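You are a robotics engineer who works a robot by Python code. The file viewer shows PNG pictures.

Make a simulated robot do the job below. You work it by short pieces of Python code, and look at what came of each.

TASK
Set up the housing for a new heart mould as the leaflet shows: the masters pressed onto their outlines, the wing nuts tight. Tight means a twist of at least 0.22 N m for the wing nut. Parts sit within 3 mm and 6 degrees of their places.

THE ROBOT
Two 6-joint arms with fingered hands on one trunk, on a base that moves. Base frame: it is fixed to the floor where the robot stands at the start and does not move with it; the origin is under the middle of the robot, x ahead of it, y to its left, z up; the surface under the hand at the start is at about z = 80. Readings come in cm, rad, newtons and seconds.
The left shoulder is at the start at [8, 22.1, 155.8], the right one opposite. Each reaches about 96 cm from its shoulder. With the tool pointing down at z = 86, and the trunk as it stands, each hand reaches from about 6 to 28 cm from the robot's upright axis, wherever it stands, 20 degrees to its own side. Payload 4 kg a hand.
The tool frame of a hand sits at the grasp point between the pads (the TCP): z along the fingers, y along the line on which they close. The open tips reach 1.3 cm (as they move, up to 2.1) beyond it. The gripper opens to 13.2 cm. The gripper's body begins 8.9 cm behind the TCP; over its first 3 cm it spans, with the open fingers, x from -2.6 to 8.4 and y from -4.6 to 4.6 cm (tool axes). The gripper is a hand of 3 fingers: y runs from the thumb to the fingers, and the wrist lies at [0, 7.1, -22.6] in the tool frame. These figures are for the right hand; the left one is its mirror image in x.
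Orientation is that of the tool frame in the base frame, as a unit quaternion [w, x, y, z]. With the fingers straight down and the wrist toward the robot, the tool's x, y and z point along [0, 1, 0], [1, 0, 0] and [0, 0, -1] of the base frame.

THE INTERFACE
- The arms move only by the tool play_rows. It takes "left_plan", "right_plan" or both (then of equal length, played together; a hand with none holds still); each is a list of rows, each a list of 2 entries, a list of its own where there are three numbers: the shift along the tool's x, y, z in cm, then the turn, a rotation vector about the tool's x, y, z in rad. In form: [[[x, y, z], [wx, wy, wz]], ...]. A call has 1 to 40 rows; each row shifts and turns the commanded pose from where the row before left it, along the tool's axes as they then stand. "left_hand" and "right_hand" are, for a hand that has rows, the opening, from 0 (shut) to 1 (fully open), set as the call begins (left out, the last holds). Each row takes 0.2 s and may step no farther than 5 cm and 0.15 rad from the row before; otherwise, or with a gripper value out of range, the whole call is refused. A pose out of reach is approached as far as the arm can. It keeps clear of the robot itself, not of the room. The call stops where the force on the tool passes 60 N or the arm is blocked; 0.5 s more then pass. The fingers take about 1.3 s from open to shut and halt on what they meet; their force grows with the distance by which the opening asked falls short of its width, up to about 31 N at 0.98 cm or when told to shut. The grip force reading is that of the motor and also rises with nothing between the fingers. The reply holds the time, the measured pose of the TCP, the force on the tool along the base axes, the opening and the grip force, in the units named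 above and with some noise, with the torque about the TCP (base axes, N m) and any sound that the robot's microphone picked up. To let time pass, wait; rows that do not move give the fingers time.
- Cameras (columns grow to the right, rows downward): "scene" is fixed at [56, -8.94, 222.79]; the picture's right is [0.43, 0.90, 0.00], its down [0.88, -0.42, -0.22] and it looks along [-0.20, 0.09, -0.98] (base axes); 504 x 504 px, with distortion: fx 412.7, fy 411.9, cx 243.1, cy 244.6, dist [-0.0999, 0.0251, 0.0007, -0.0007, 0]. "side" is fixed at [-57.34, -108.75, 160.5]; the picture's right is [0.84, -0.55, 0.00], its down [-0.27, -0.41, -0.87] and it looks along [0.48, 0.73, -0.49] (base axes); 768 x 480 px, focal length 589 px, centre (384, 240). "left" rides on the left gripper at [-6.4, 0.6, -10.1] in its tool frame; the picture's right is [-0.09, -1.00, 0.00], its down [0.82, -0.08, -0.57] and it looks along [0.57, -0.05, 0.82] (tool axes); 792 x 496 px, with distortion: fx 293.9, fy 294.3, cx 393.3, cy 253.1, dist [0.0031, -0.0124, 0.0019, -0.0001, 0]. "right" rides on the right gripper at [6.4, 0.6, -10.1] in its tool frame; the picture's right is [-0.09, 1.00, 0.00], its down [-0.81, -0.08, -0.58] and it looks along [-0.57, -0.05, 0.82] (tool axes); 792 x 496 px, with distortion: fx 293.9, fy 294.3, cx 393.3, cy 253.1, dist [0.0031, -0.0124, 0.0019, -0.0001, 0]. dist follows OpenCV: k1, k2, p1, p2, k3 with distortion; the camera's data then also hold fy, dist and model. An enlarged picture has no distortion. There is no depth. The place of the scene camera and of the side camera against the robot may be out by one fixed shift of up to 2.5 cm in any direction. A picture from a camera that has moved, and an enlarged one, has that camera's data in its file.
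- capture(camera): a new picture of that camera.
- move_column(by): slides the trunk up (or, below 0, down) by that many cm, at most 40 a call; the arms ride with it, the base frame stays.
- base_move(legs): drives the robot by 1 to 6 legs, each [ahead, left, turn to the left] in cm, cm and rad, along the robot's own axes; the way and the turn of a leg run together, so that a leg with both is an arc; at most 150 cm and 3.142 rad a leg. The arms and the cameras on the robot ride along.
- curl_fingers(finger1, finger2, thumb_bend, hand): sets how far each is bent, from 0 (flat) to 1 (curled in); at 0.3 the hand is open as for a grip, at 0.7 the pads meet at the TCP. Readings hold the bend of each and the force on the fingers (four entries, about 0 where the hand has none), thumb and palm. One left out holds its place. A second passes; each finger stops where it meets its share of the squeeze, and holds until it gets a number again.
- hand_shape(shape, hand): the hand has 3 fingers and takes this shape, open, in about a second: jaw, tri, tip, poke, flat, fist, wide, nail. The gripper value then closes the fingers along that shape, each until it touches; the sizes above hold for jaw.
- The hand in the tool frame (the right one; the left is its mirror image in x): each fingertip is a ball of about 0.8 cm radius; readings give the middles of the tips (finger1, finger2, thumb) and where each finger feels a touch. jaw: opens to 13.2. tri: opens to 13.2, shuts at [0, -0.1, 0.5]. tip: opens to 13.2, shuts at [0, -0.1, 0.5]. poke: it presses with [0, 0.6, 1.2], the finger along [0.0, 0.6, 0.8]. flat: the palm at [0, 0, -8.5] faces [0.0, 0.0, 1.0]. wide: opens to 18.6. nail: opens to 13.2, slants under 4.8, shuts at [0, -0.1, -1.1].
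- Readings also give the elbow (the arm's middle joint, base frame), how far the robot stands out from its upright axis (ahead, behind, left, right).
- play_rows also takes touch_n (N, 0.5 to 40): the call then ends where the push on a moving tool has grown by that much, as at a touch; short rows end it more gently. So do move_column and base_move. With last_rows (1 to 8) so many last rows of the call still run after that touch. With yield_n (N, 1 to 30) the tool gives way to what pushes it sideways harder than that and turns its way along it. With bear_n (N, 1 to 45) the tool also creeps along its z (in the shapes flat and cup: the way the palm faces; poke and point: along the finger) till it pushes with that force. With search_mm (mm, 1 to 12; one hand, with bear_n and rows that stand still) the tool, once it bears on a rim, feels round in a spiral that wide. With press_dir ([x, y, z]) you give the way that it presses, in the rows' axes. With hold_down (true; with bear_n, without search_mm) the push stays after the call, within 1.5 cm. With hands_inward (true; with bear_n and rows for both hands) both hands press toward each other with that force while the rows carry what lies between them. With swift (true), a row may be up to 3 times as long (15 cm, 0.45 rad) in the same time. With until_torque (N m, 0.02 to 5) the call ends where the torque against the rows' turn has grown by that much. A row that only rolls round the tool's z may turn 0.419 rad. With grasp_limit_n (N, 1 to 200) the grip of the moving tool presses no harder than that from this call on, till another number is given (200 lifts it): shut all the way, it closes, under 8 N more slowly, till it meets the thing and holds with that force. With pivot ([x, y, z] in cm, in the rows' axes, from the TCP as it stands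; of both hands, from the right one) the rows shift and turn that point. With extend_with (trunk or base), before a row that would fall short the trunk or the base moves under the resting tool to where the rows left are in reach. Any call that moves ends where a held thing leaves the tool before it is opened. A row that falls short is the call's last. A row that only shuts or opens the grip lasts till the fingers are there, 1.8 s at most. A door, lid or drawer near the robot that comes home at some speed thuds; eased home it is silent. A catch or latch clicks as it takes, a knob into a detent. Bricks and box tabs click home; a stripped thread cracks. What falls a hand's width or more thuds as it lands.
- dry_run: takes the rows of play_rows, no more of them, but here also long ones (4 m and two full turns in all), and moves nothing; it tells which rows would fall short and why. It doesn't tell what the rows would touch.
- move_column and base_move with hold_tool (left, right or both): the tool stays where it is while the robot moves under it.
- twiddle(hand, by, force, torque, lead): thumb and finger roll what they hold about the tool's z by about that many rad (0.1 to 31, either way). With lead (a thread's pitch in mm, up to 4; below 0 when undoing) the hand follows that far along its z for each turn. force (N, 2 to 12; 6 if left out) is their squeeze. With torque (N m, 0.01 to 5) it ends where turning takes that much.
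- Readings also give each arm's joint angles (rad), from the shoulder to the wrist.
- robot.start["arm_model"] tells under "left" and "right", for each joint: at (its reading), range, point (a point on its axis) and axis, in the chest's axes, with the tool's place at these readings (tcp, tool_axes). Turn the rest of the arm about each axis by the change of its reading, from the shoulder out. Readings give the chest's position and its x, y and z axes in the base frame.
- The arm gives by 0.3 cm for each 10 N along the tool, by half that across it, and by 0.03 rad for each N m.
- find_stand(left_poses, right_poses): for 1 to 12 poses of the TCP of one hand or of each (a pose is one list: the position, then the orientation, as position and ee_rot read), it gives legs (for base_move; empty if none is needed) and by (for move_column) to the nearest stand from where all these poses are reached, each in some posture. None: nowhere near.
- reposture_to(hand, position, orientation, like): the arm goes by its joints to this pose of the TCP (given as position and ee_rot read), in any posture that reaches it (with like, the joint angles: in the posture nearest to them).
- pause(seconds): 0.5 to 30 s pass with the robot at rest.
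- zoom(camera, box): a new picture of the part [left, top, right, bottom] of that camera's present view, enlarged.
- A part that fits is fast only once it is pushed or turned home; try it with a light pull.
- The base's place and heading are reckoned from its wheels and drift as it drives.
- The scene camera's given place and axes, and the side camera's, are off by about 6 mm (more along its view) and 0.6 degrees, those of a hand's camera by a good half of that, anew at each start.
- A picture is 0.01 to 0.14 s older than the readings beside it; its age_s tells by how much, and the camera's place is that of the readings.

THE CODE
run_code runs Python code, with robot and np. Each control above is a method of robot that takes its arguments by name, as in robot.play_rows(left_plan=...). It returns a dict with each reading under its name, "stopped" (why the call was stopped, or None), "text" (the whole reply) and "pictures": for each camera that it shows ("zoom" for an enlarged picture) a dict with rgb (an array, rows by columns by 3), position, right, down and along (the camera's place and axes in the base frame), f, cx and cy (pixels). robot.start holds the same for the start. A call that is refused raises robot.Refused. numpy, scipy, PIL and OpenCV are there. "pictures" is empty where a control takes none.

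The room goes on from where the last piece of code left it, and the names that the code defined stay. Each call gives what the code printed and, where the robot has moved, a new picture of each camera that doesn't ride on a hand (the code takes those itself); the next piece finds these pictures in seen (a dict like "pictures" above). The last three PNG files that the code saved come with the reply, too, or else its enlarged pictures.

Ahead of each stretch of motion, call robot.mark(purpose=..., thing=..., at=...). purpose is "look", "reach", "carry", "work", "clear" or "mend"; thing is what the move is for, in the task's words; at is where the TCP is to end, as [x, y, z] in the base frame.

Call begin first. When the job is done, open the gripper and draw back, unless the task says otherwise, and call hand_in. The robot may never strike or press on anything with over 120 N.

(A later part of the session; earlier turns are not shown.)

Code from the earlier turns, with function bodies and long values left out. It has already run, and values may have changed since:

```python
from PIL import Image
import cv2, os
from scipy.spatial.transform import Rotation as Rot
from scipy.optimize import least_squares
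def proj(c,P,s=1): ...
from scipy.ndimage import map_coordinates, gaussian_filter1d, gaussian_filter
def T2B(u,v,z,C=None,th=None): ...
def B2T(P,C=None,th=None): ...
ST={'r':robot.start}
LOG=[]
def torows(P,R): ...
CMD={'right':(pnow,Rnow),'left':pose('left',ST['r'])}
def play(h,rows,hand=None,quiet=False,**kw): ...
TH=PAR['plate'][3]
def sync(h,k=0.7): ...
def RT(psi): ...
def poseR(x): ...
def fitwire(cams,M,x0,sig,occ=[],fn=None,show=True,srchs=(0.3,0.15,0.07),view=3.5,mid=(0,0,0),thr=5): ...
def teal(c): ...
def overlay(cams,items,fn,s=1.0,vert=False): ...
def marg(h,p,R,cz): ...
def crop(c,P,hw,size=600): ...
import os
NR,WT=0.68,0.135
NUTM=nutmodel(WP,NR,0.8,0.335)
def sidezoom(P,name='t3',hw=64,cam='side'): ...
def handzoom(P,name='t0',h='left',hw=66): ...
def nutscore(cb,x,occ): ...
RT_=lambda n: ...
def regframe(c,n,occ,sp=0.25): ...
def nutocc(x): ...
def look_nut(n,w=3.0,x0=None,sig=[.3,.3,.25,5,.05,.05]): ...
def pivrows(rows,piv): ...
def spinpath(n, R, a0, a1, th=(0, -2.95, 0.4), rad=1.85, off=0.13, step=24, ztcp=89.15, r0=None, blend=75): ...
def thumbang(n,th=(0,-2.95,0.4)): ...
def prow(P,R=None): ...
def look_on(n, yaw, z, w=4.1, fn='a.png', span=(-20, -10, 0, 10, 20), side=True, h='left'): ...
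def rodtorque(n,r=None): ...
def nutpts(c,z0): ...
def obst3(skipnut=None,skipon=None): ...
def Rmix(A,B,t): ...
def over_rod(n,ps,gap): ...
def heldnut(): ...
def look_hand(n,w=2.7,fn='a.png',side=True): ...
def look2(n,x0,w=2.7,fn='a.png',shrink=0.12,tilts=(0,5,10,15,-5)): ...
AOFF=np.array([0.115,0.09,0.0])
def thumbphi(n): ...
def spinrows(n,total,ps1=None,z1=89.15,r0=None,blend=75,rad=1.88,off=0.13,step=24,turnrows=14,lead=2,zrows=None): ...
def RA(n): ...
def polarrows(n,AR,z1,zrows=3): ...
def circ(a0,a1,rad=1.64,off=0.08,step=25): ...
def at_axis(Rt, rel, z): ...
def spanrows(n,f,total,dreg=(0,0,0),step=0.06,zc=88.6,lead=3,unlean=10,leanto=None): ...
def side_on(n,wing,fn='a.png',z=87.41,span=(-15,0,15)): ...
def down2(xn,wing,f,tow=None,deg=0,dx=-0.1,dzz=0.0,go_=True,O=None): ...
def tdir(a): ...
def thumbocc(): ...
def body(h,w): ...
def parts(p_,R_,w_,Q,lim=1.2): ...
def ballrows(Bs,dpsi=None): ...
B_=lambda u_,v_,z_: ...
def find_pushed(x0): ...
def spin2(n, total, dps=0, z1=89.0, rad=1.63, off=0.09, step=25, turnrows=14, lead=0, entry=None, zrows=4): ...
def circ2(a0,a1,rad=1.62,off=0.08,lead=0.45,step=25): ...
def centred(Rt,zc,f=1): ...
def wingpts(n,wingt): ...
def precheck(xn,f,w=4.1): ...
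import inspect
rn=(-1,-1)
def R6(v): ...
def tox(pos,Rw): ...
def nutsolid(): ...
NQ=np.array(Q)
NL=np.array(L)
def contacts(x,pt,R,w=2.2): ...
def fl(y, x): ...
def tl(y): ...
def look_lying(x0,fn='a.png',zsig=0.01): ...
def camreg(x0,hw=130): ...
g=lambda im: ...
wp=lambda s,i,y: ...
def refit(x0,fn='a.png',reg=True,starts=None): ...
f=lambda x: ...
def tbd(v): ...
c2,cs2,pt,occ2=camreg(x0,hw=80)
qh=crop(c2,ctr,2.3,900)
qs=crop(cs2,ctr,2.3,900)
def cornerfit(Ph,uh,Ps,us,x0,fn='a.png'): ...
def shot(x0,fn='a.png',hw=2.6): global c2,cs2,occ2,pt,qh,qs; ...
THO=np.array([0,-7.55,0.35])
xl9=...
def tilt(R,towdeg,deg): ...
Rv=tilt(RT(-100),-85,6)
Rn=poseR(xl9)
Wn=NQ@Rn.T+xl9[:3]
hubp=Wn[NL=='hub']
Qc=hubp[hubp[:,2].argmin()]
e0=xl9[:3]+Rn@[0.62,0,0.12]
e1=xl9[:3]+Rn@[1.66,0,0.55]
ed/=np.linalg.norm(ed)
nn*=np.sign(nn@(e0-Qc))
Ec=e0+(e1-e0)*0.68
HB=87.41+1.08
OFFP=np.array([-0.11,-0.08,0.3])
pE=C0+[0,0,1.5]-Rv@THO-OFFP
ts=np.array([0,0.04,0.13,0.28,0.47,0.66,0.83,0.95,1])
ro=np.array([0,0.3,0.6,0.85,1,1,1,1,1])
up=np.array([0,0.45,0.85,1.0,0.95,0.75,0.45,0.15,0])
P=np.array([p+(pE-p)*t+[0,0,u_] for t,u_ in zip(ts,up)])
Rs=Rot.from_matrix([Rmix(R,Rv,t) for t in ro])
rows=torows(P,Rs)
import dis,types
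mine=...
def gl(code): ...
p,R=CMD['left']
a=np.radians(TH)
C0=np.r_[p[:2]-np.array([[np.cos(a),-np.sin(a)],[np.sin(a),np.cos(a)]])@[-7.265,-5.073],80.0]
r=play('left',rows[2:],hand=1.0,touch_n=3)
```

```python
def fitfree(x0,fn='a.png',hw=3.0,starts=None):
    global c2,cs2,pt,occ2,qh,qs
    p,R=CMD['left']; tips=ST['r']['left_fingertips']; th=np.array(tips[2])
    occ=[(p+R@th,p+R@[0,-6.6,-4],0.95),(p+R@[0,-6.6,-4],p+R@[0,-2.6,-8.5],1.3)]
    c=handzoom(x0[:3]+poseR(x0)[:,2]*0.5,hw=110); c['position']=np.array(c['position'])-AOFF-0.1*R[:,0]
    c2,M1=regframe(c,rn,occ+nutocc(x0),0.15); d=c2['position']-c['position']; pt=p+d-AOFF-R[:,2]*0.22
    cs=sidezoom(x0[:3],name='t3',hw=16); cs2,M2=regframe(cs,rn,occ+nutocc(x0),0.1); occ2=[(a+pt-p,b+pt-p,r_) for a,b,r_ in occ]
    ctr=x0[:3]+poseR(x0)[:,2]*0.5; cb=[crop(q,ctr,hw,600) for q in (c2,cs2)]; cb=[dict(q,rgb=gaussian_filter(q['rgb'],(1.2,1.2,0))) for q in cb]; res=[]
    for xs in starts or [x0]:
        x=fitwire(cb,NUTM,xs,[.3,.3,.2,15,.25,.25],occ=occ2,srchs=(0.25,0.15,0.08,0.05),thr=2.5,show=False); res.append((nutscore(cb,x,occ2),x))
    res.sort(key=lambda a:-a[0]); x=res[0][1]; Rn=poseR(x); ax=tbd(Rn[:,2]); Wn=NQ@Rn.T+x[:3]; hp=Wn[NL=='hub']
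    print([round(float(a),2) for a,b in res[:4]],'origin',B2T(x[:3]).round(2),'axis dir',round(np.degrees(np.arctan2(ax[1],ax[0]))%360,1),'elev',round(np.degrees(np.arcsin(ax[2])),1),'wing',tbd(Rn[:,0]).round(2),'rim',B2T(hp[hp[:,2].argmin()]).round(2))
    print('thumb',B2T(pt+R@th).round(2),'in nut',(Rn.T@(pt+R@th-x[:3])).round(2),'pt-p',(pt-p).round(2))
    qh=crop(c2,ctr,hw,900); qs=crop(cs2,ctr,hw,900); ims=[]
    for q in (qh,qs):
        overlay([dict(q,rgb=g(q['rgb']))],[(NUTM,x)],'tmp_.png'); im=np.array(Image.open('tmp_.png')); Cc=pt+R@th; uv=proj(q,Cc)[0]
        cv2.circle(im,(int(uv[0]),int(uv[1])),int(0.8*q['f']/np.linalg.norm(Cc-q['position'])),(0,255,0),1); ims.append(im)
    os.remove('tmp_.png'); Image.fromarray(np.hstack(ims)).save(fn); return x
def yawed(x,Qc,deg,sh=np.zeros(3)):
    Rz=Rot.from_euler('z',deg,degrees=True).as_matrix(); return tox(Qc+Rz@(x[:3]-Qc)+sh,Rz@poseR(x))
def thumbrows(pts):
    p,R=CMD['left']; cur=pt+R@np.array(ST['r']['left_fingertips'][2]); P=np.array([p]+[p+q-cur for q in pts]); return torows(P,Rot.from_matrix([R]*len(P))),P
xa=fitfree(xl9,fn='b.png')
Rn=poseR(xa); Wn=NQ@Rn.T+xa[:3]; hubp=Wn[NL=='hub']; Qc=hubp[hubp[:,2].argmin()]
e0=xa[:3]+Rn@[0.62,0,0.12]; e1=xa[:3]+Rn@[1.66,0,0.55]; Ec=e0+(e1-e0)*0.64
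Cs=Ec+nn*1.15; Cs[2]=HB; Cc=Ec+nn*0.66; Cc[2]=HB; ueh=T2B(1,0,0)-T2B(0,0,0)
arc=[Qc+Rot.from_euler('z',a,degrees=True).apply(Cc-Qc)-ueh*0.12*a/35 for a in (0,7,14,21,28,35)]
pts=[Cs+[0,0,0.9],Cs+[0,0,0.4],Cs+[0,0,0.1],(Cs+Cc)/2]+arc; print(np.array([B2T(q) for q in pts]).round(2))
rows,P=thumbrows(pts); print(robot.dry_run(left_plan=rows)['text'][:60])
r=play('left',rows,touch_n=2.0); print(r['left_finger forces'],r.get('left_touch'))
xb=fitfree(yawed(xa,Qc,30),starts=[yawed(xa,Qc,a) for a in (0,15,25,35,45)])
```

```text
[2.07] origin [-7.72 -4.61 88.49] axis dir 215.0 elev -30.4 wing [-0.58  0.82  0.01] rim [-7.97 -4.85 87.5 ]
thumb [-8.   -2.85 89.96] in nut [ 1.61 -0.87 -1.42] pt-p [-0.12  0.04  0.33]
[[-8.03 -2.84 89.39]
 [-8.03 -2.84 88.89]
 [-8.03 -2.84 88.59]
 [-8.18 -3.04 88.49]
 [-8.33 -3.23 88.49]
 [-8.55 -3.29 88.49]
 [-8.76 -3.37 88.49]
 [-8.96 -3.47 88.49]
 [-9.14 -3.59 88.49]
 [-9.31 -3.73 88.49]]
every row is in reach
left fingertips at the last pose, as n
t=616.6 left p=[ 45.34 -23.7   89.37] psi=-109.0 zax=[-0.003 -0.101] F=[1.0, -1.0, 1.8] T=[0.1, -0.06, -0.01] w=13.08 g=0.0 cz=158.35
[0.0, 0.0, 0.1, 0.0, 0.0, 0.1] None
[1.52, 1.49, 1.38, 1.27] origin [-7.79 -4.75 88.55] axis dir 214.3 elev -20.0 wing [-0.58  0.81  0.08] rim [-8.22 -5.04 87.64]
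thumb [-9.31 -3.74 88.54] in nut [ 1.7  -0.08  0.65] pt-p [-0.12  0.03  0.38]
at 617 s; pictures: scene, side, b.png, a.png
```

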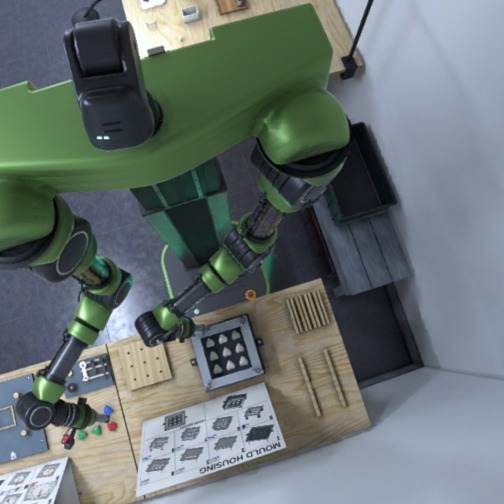

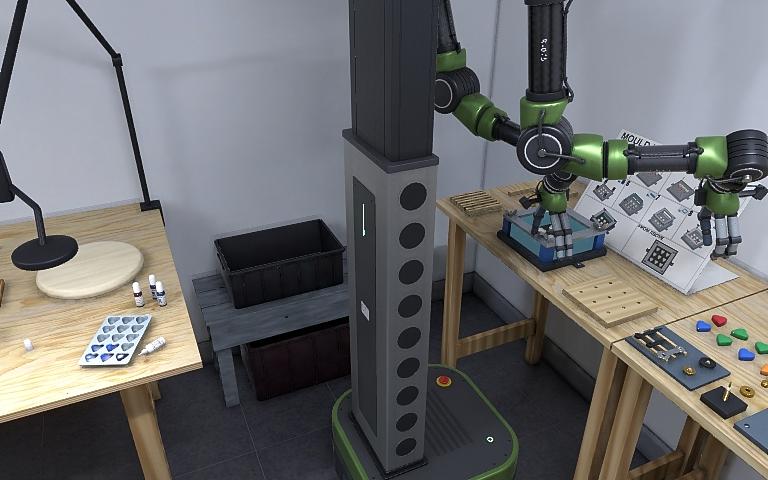

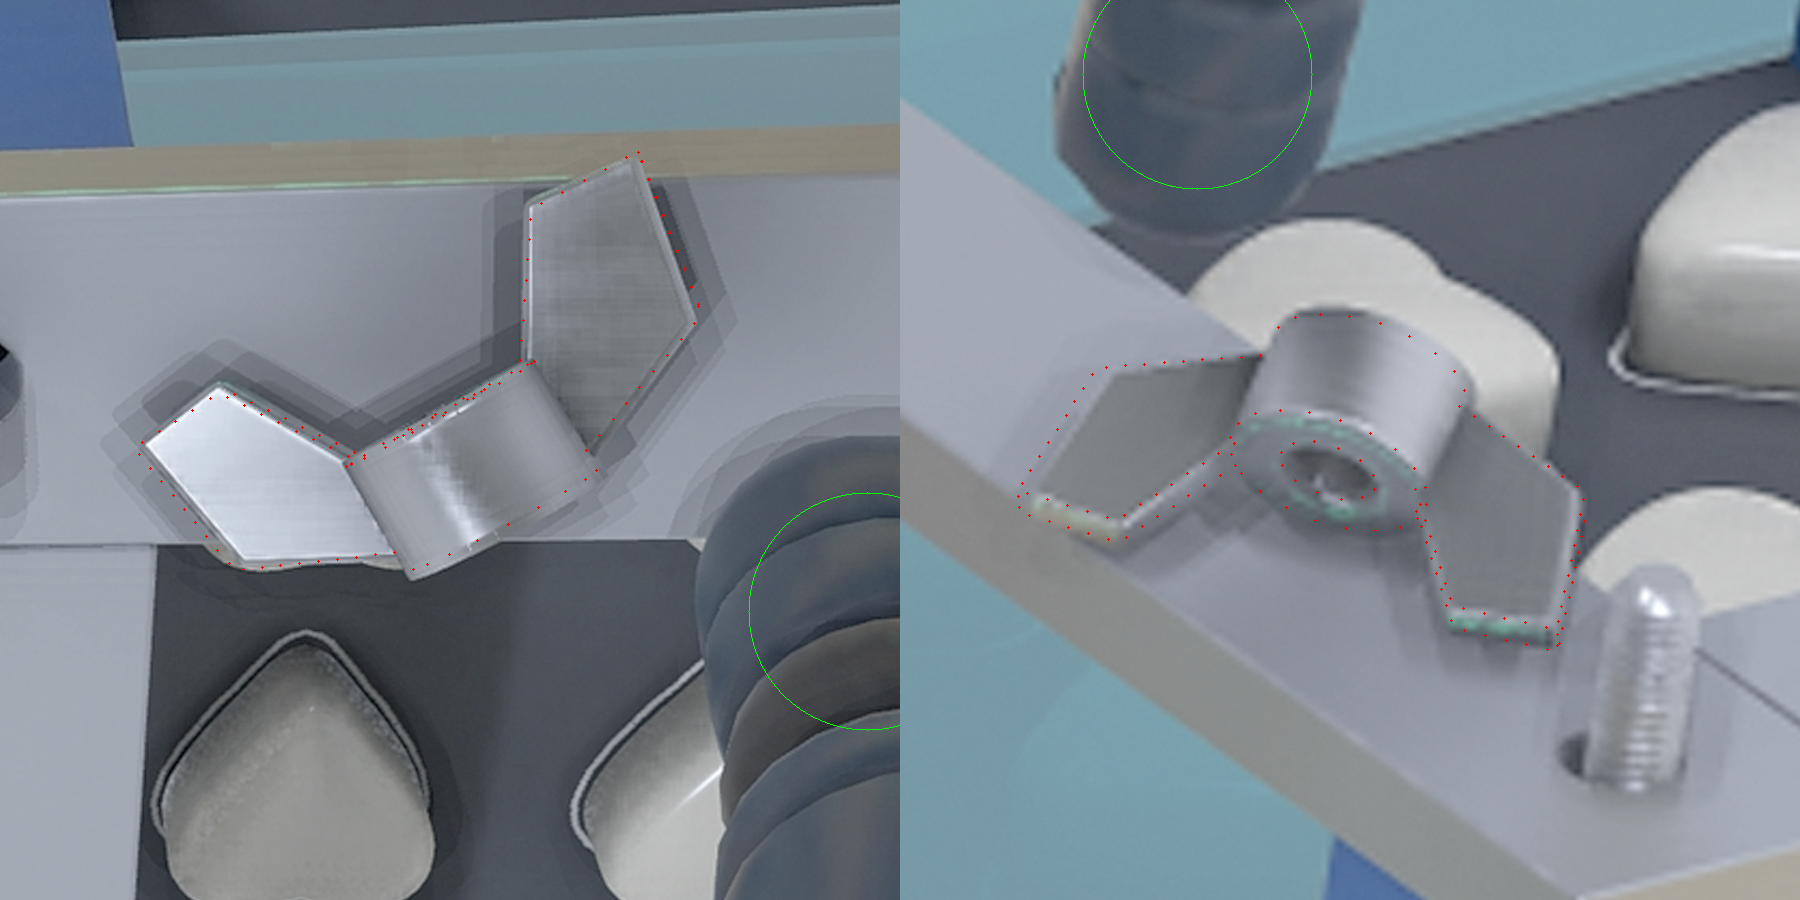

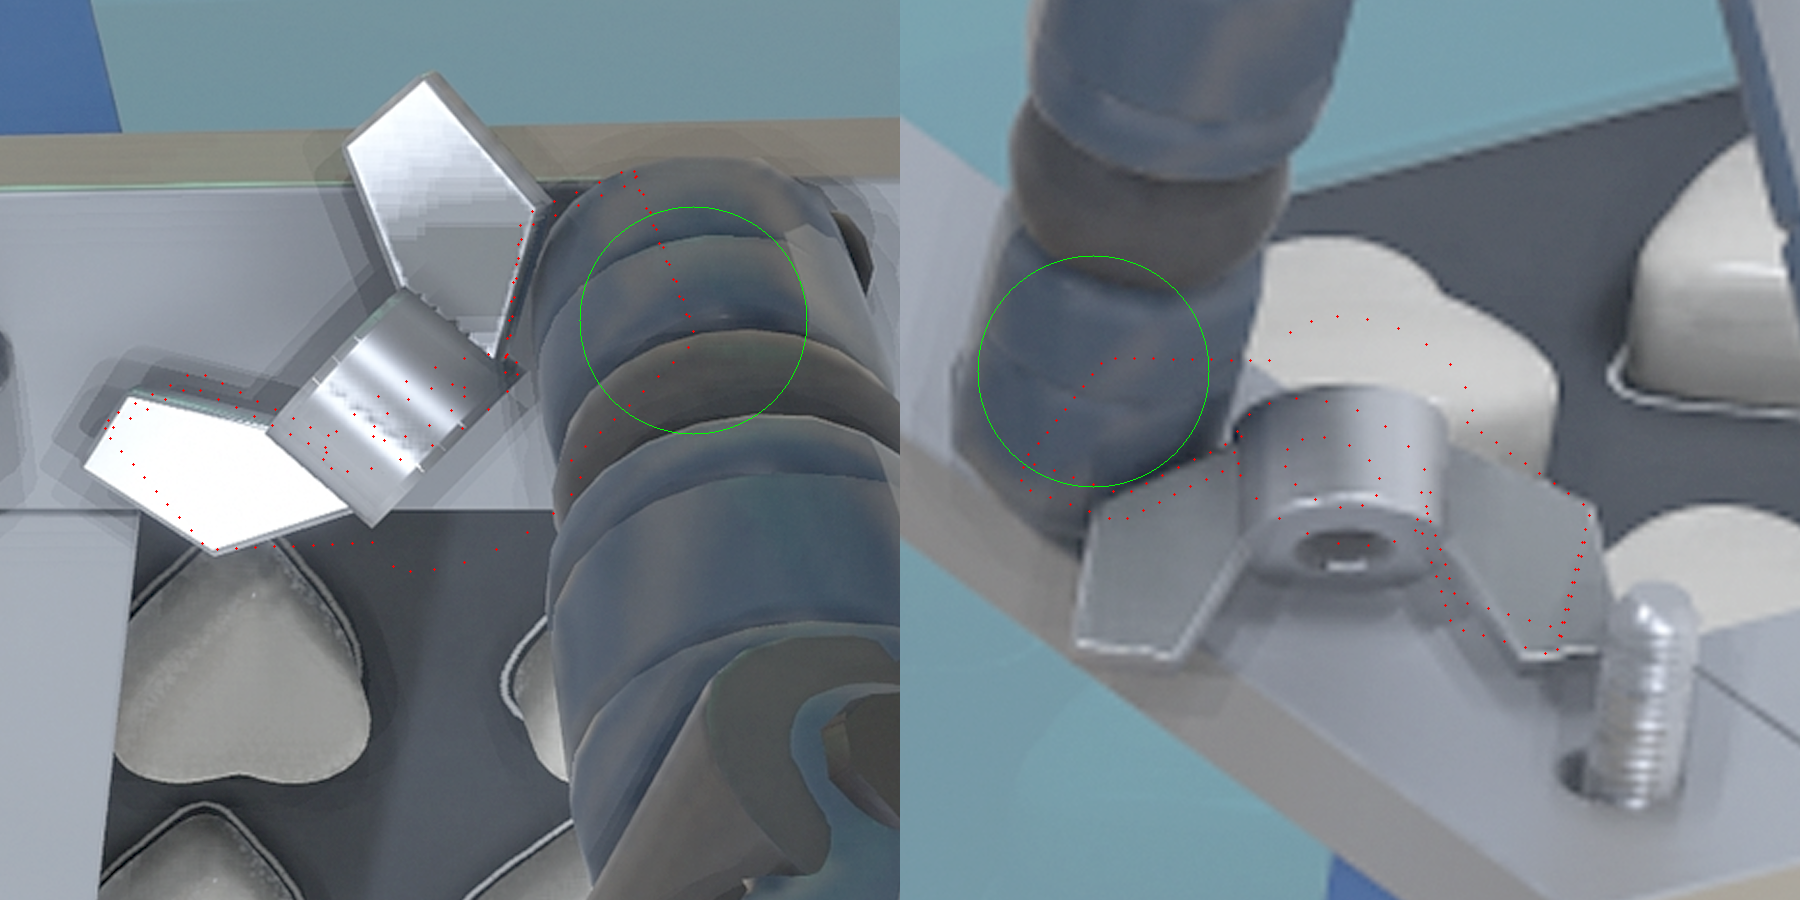

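```python
xb=cornerfit([wp(1,2,1),wp(1,3,1),wp(1,1,1),wp(1,0,1),wp(-1,3,1),wp(-1,2,1),wp(-1,1,1)],[(428,78),(347,147),(540,207),(494,357),(128,400),(85,466),(214,553)],[wp(1,2,1),wp(1,3,1),wp(1,1,1),wp(-1,3,1),wp(-1,1,1)],[(1078,640),(1172,650),(1095,513),(1522,652),(1588,505)],yawed(xa,Qc,20))
xb=fitfree(xb); print(ST['r']['text'][:500]); contacts(xb,pt,CMD['left'][1],6)
```

```text
[-5. -7. -0.  5.  8. -8. -3.  6.  6.  0. -5.  5.  2.  2. -7.  1.  2. -1. -5. -7.  4.  4.  8.  8.]
[-8.23 -4.99 88.31] axis [-0.44 -0.75 -0.5 ] wing [-0.85  0.53 -0.04] CM [-8.52 -5.47 87.99] finger in nut [-2.88 -8.06 11.1 ] thumb in nut [ 1.56 -0.01 -0.57]
[array([-13.01, -18.07,  89.9 ]), array([-10.66, -18.51,  89.97]), array([-9.31, -3.74, 88.54])]
[2.13] origin [-8.26 -5.09 88.51] axis dir 239.7 elev -38.9 wing [-0.85  0.52 -0.02] rim [-8.39 -5.24 87.48]
thumb [-9.3  -3.74 88.58] in nut [ 1.59  0.3  -0.54] pt-p [-0.11  0.03  0.41]
t: 616.6
left_position: [45.34, -23.7, 89.37]
left_ee_rot: [0.05, 0.985, -0.164, 0.007]
left_contact_force: [1.0, -1.0, 1.8]
left_wrist_torque: [0.1, -0.06, -0.01]
left_width: 13.08
left_finger_force: 0.0
left_shape: jaw
left_bend: [0.3, 0.3, 0.3]
left_finger forces: [0.0, 0.0, 0.1, 0.0, 0.0, 0.1]
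left_fingertips: [[-1.17, 7.38, 0.49], [1.22, 7.42, 0.49], [0.0, -7.43, 0.39]]
left_joint angles: [-1.196, 0.168, 0.0, 1.237, -0.347, -1.897, -0.581]
left_elbow: [35.53, 4.04, 122.05]
right_position: [
   hub frame 0.07 rod 1.77 [-0.49 -0.47  0.8 ] {'th0': 0.77, 'th1': 0.61} z 87.48 89.04
   w+ frame 0.07 rod 2.64 [ 0.59 -0.14  0.82] {'th1': 1.03} z 87.33 88.51
   w- frame -0.03 rod 0.97 [-1.67 -0.14  1.62] {} z 87.38 88.54
at 617 s; pictures: a.png
```

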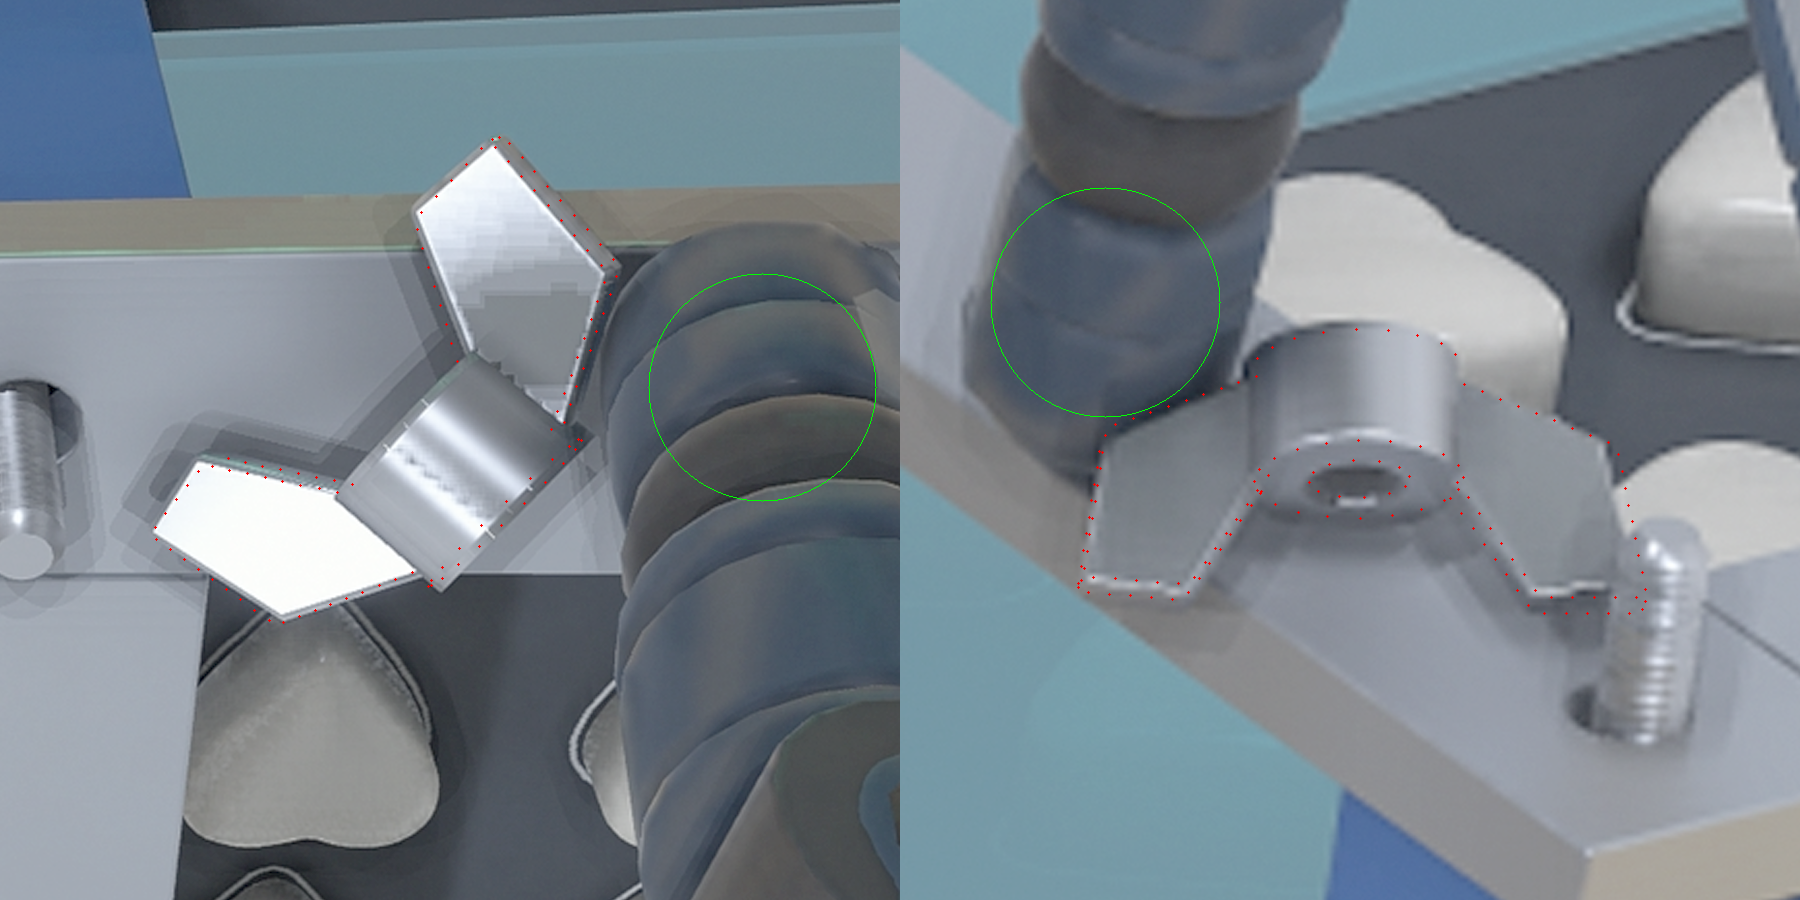

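```python
cur=pt+CMD['left'][1]@np.array(ST['r']['left_fingertips'][2]); dT=lambda u,v,z=0:T2B(u,v,z)-T2B(0,0,0)
pts=[cur+dT(*d) for d in [(-0.05,-0.12,0.07),(-0.13,-0.36,0.07),(-0.2,-0.62,0.07),(-0.25,-0.86,0.07),(-0.27,-1.0,0.07)]]
rows,P=thumbrows(pts)
r=play('left',rows,touch_n=2.5); print(r['left_finger forces'],r.get('left_touch'))
Rn=poseR(xb); Wn=NQ@Rn.T+xb[:3]; hubp=Wn[NL=='hub']; Qc=hubp[hubp[:,2].argmin()]
xc=fitfree(yawed(xb,Qc,20,dT(0,-0.55)),starts=[yawed(xb,Qc,a,dT(du,-(1.0-1.1*np.radians(a)))) for a in (10,17,24,31) for du in (-0.15,0.1)])
```

```text
t=618.1 left p=[ 44.92 -24.8   89.41] psi=-108.8 zax=[-0.003 -0.103] F=[-0.2, 0.3, 1.1] T=[0.05, -0.01, 0.01] w=13.08 g=0.1 cz=158.35
[0.1, 0.1, 0.1, 0.1, 0.1, 0.1] None
[2.17, 2.16, 2.15, 2.13] origin [-8.38 -5.79 88.48] axis dir 251.0 elev -39.5 wing [-0.94  0.34 -0.02] rim [-8.46 -5.95 87.44]
thumb [-9.39 -4.61 88.43] in nut [ 1.36  0.5  -0.57] pt-p [-0.   -0.01  0.22]
at 618 s; pictures: scene, side, a.png
```

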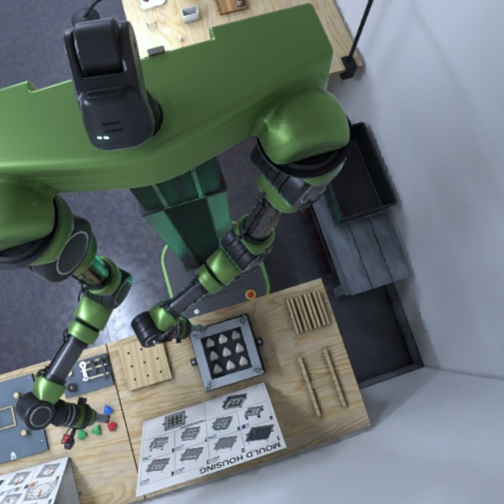

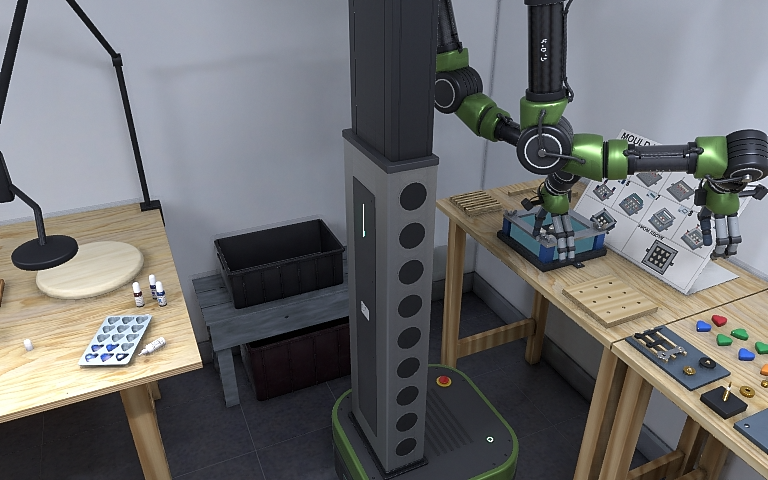

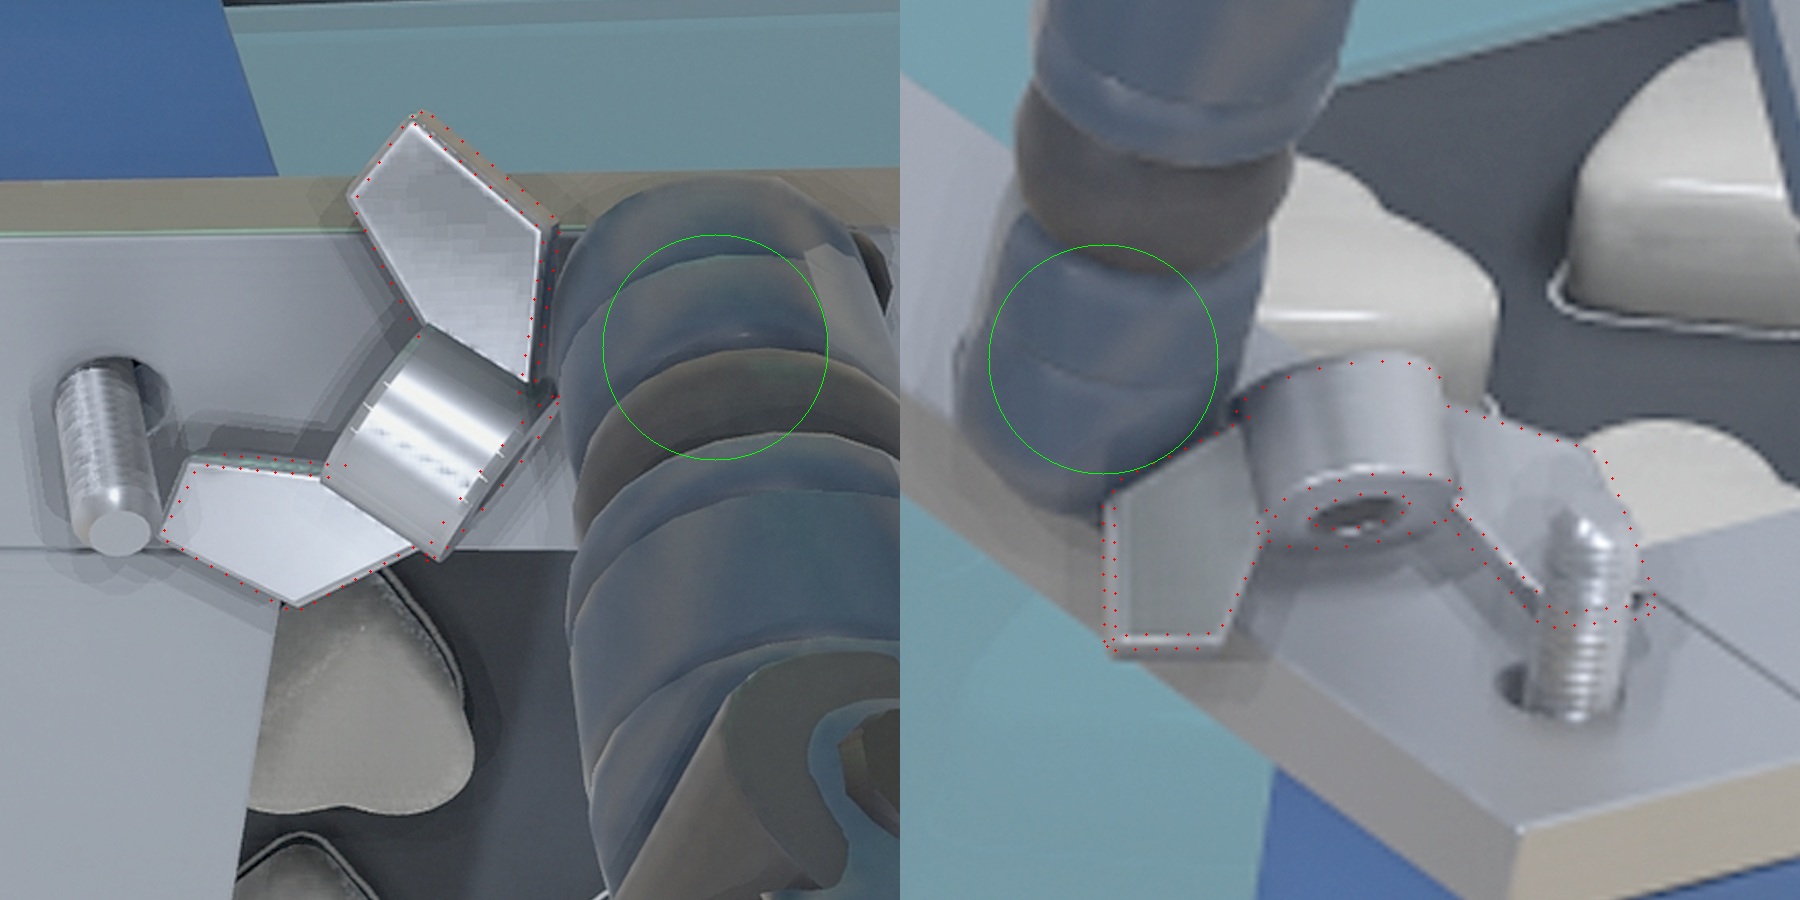

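```python
cur=pt+CMD['left'][1]@np.array(ST['r']['left_fingertips'][2]); Rn=poseR(xc); Wn=NQ@Rn.T+xc[:3]; hubp=Wn[NL=='hub']; Qc=hubp[hubp[:,2].argmin()]
up_=np.array([0,0,1.])-Rn[:,2]*Rn[2,2]; up_/=np.linalg.norm(up_); Tp=xc[:3]+up_*NR; sdir=-Rn[:,2]*[1,1,0]; sdir/=np.linalg.norm(sdir); print(B2T(Tp),tbd(sdir))
Ch=Tp-sdir*0.08+[0,0,1.17+0.22]
pts=[cur+dT(0,0.15,0.35),cur+dT(0.05,0.18,1.0),cur+dT(0.2,-0.05,1.65),cur+dT(0.45,-0.6,2.1),Ch+dT(-0.13,0.3,0.22),Ch+[0,0,0.08],Ch]
for q in pts: print(B2T(q).round(2),(np.linalg.norm(Wn-(q-[0,0,0.22]),axis=1).min()-0.95).round(2))
rows,P=thumbrows(pts); print(robot.dry_run(left_plan=rows)['text'][:100])
r=play('left',rows,touch_n=2.5); print(r['left_finger forces'],r.get('left_touch'))
xd=fitfree(xc); print('thumb minus hub top',tbd(pt+CMD['left'][1]@np.array(r['left_fingertips'][2])-Tp).round(2))
```

```text
[-8.52  -6.198 89.001] [0.325 0.946 0.   ]
[-9.39 -4.46 88.78] 0.16
[-9.34 -4.43 89.43] 0.44
[-9.19 -4.66 90.08] 0.66
[-8.94 -5.21 90.53] 0.66
[-8.68 -5.97 90.61] 0.46
[-8.55 -6.27 90.47] 0.3
[-8.55 -6.27 90.39] 0.22
every row is in reach
left fingertips at the last pose, as now bent (base frame): [[42.0, -33.1, 91.
t=620.2 left p=[ 45.53 -26.51  91.57] psi=-108.8 zax=[-0.003 -0.105] F=[-0.7, 0.2, -0.6] T=[0.0, 0.02, 0.01] w=13.08 g=0.0 cz=158.35
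[0.0, 0.1, 0.0, 0.0, 0.0, 0.0] None
[2.11] origin [-8.45 -5.88 88.54] axis dir 252.5 elev -42.4 wing [-0.95  0.31 -0.01] rim [-8.52 -6.   87.5 ]
thumb [-8.73 -6.28 90.68] in nut [ 0.13 -1.9  -1.1 ] pt-p [-0.1   0.12  0.5 ]
thumb minus hub top [-0.21 -0.09  1.68]
at 620 s; pictures: scene, side, a.png
```

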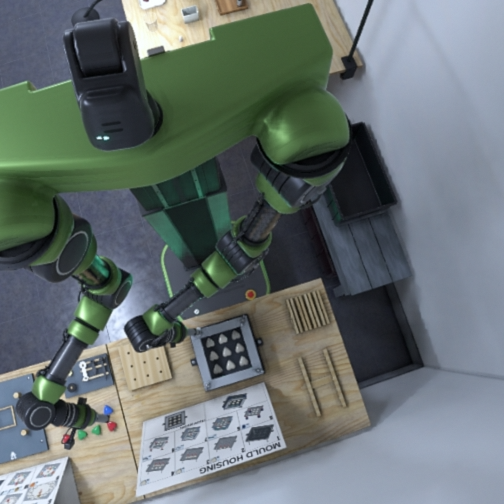

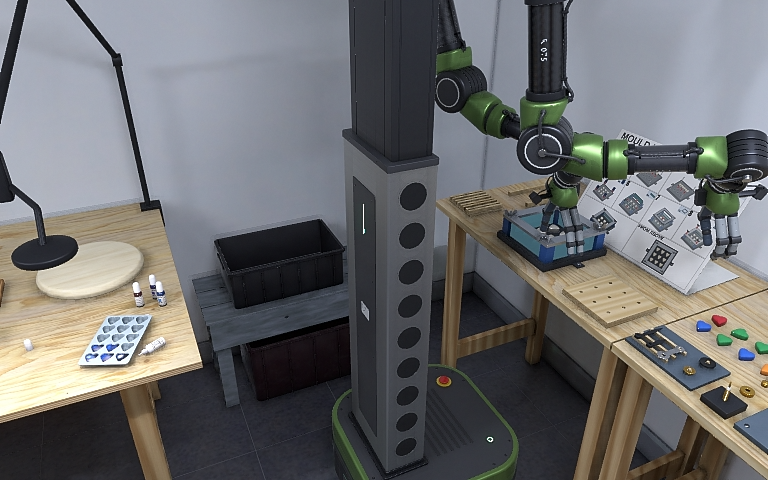

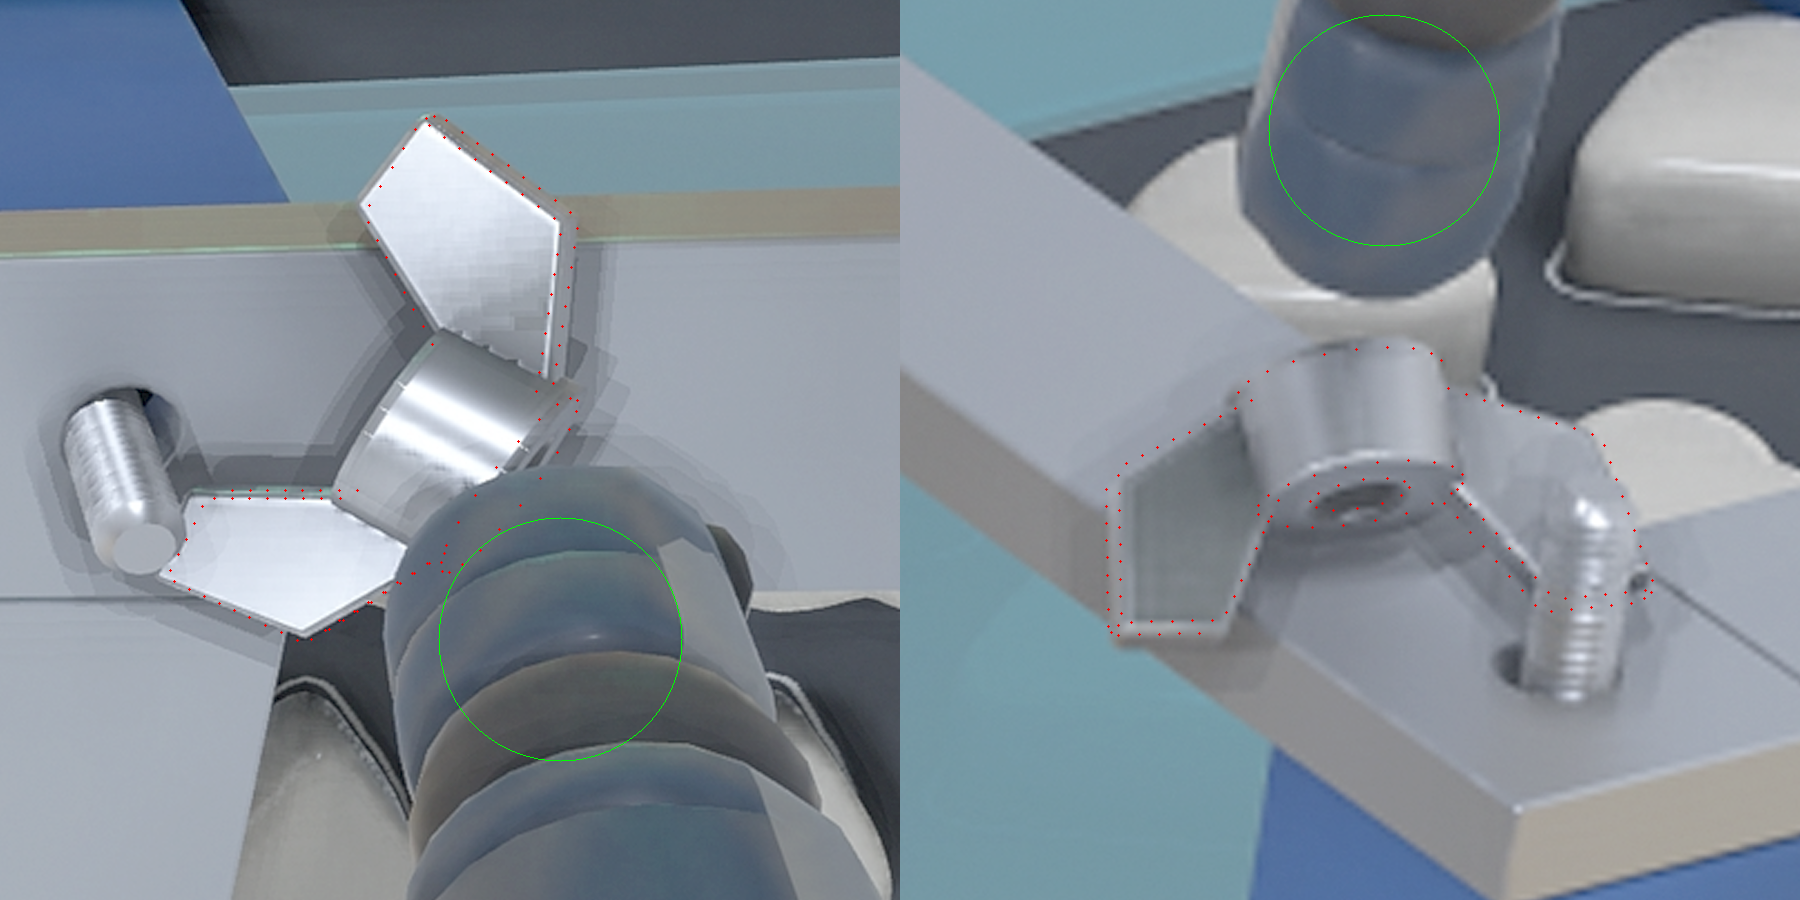

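```python
def tri2(uh,us):
    f=lambda P_:np.r_[proj(qh,P_)[0]-uh,proj(qs,P_)[0]-(np.array(us)-[900,0])]
    s=least_squares(f,Tp+[0,0,1]); return s.x,s.fun.round(0)
Cv,rs=tri2((533,610),(1380,160)); print(B2T(Cv).round(2),rs)
Rn=poseR(xd); up_=np.array([0,0,1.])-Rn[:,2]*Rn[2,2]; up_/=np.linalg.norm(up_); Tp2=xd[:3]+up_*NR; print('T',B2T(Tp).round(2),B2T(Tp2).round(2),proj(qs,Tp2),proj(qh,Tp2))
p,R=CMD['left']; print('cmd thumb',B2T(p+R@np.array(r['left_fingertips'][2])).round(2),'read',B2T(np.array(r['left_position'])+R@np.array(r['left_fingertips'][2])).round(2))
print([(L_['t'],L_['left_position'],L_['left_contact_force']) for L_ in LOG[-4:]])
```

```text
[-8.86 -6.42 90.55] [-0.  0. -0.  0.]
T [-8.52 -6.2  89.  ] [-8.58 -6.32 89.04] [[473.603 346.774]] [[464.691 510.583]]
cmd thumb [-8.62 -6.39 90.18] read [-8.65 -6.36 90.41]
[(614.0, [46.84, -23.21, 90.75], [0.4, -0.2, 0.2]), (616.6, [45.34, -23.7, 89.37], [1.0, -1.0, 1.8]), (618.1, [44.92, -24.8, 89.41], [-0.2, 0.3, 1.1]), (620.2, [45.53, -26.51, 91.57], [-0.7, 0.2, -0.6])]
at 620 s; pictures: none, as the robot has not moved
```

```python
p,R=CMD['left']; D=[(0,0,0),(0.1,0,-0.2),(0.15,0,-0.38)]+[(0.15,0,-0.38-0.055*k) for k in range(1,7)]
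P=np.array([p+dT(*d) for d in D]); r=play('left',torows(P,Rot.from_matrix([R]*len(P))),touch_n=1.0); print(r['left_finger forces'],r.get('left_touch'),r['left_fingertips'][2])
xe=fitfree(xd,starts=[xd,xc])
```

```text
t=622.2 left p=[ 45.72 -26.4   90.94] psi=-108.8 zax=[-0.003 -0.103] F=[0.0, 0.7, 2.3] T=[0.14, -0.04, 0.03] w=13.16 g=0.0 cz=158.35
    ["stopped in row 7 (left hand): the force on the tool changed by as much as was asked; the commanded pose now lies on the row's line, as far along as the tool got"]
[0.1, 0.0, 0.1, 0.0, 1.4, 0.1] [None, None, [-0.2, -7.7, 1.2]] [-0.01, -7.46, 0.41]
[2.12, 2.08] origin [-8.48 -5.87 88.54] axis dir 254.1 elev -40.6 wing [-0.95  0.31 -0.04] rim [-8.53 -6.03 87.51]
thumb [-8.61 -6.28 90.15] in nut [-0.08 -1.5  -0.72] pt-p [-0.13 -0.03  0.39]
at 622 s; pictures: scene, side, a.png
```

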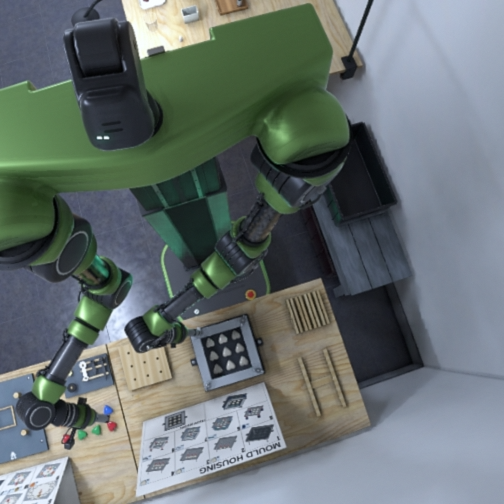

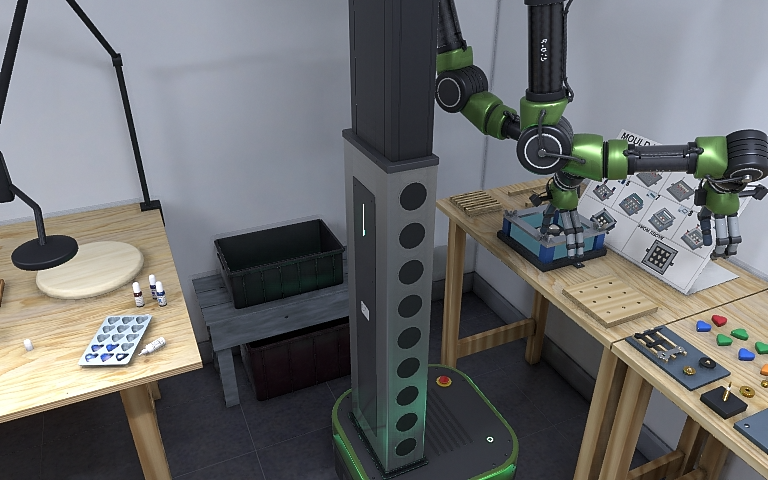

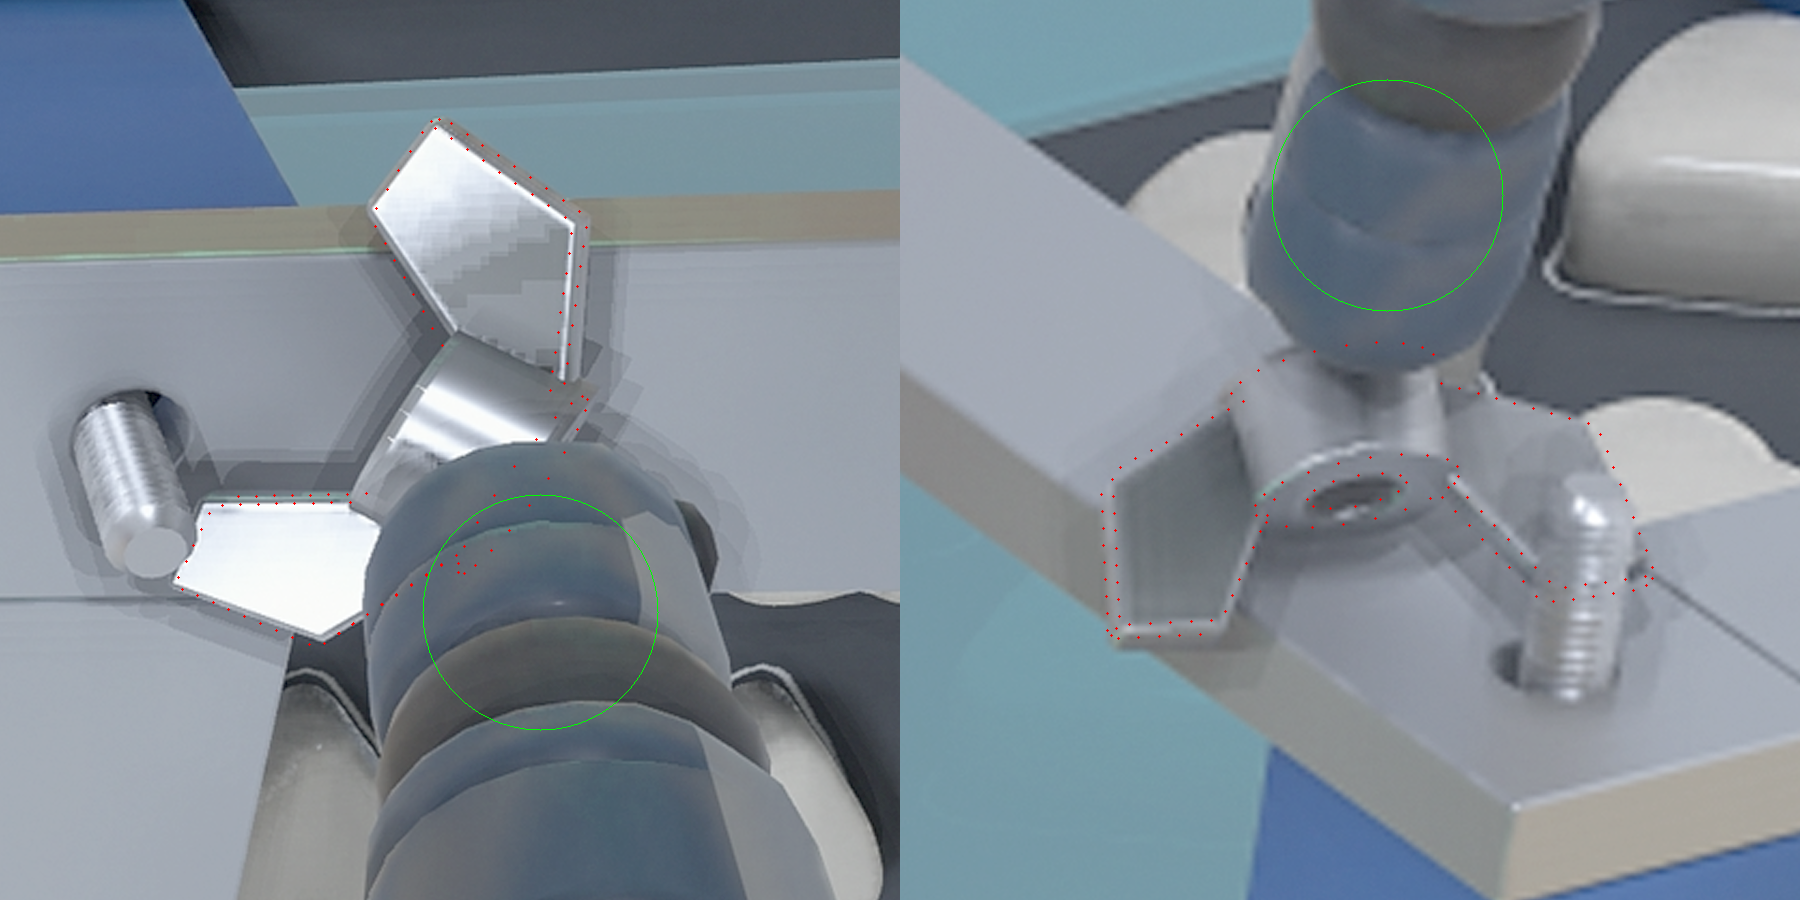

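```python
sdir=dT(0.29,0.957); p,R=CMD['left']; PD0=p.copy()
def hprof(s): return np.sqrt(1.578**2-s*s) if s<=0.8 else np.interp(s,[0.8,1.16,1.52,1.89,2.12,2.3],[1.36,1.34,1.29,1.185,1.10,1.02])
ss=[-0.25,-0.15,0,0.17,0.34,0.5,0.65,0.8,0.92]; P=np.array([PD0+sdir*(s+0.25)+[0,0,hprof(s)-hprof(-0.25)] for s in ss])
r=play('left',torows(P,Rot.from_matrix([R]*len(P))),touch_n=4); print(r['left_finger forces'],r.get('left_touch'),r['left_fingertips'][2])
def pitched(x,Qp,deg,sh=np.zeros(3)):
    Rz=Rot.from_rotvec(np.cross([0,0,1.],sdir)*np.radians(deg)).as_matrix(); return tox(Qp+Rz@(x[:3]-Qp)+sh,Rz@poseR(x))
Qe=T2B(-8.5,-6.0,87.43)
xf=fitfree(pitched(xe,Qe,38),starts=[pitched(xe,Qe,a,sdir*d) for a in (0,20,32,42) for d in (0,-0.2,0.2)])
```

```text
t=624.2 left p=[ 46.18 -25.44  90.73] psi=-108.8 zax=[-0.003 -0.105] F=[0.0, -0.1, -0.1] T=[0.05, 0.03, 0.01] w=13.16 g=0.0 cz=158.35
[0.1, 0.1, 0.1, 0.1, 0.3, 0.0] None [0.0, -7.68, 0.44]
[1.64, 1.58, 1.55, 1.47] origin [-8.64 -5.32 88.51] axis dir 259.8 elev -13.8 wing [-0.94  0.23 -0.24] rim [-8.73 -5.93 87.66]
thumb [-8.15 -5.05 89.63] in nut [-0.67 -0.87 -0.61] pt-p [-0.07 -0.14  0.13]
at 624 s; pictures: scene, side, a.png
```

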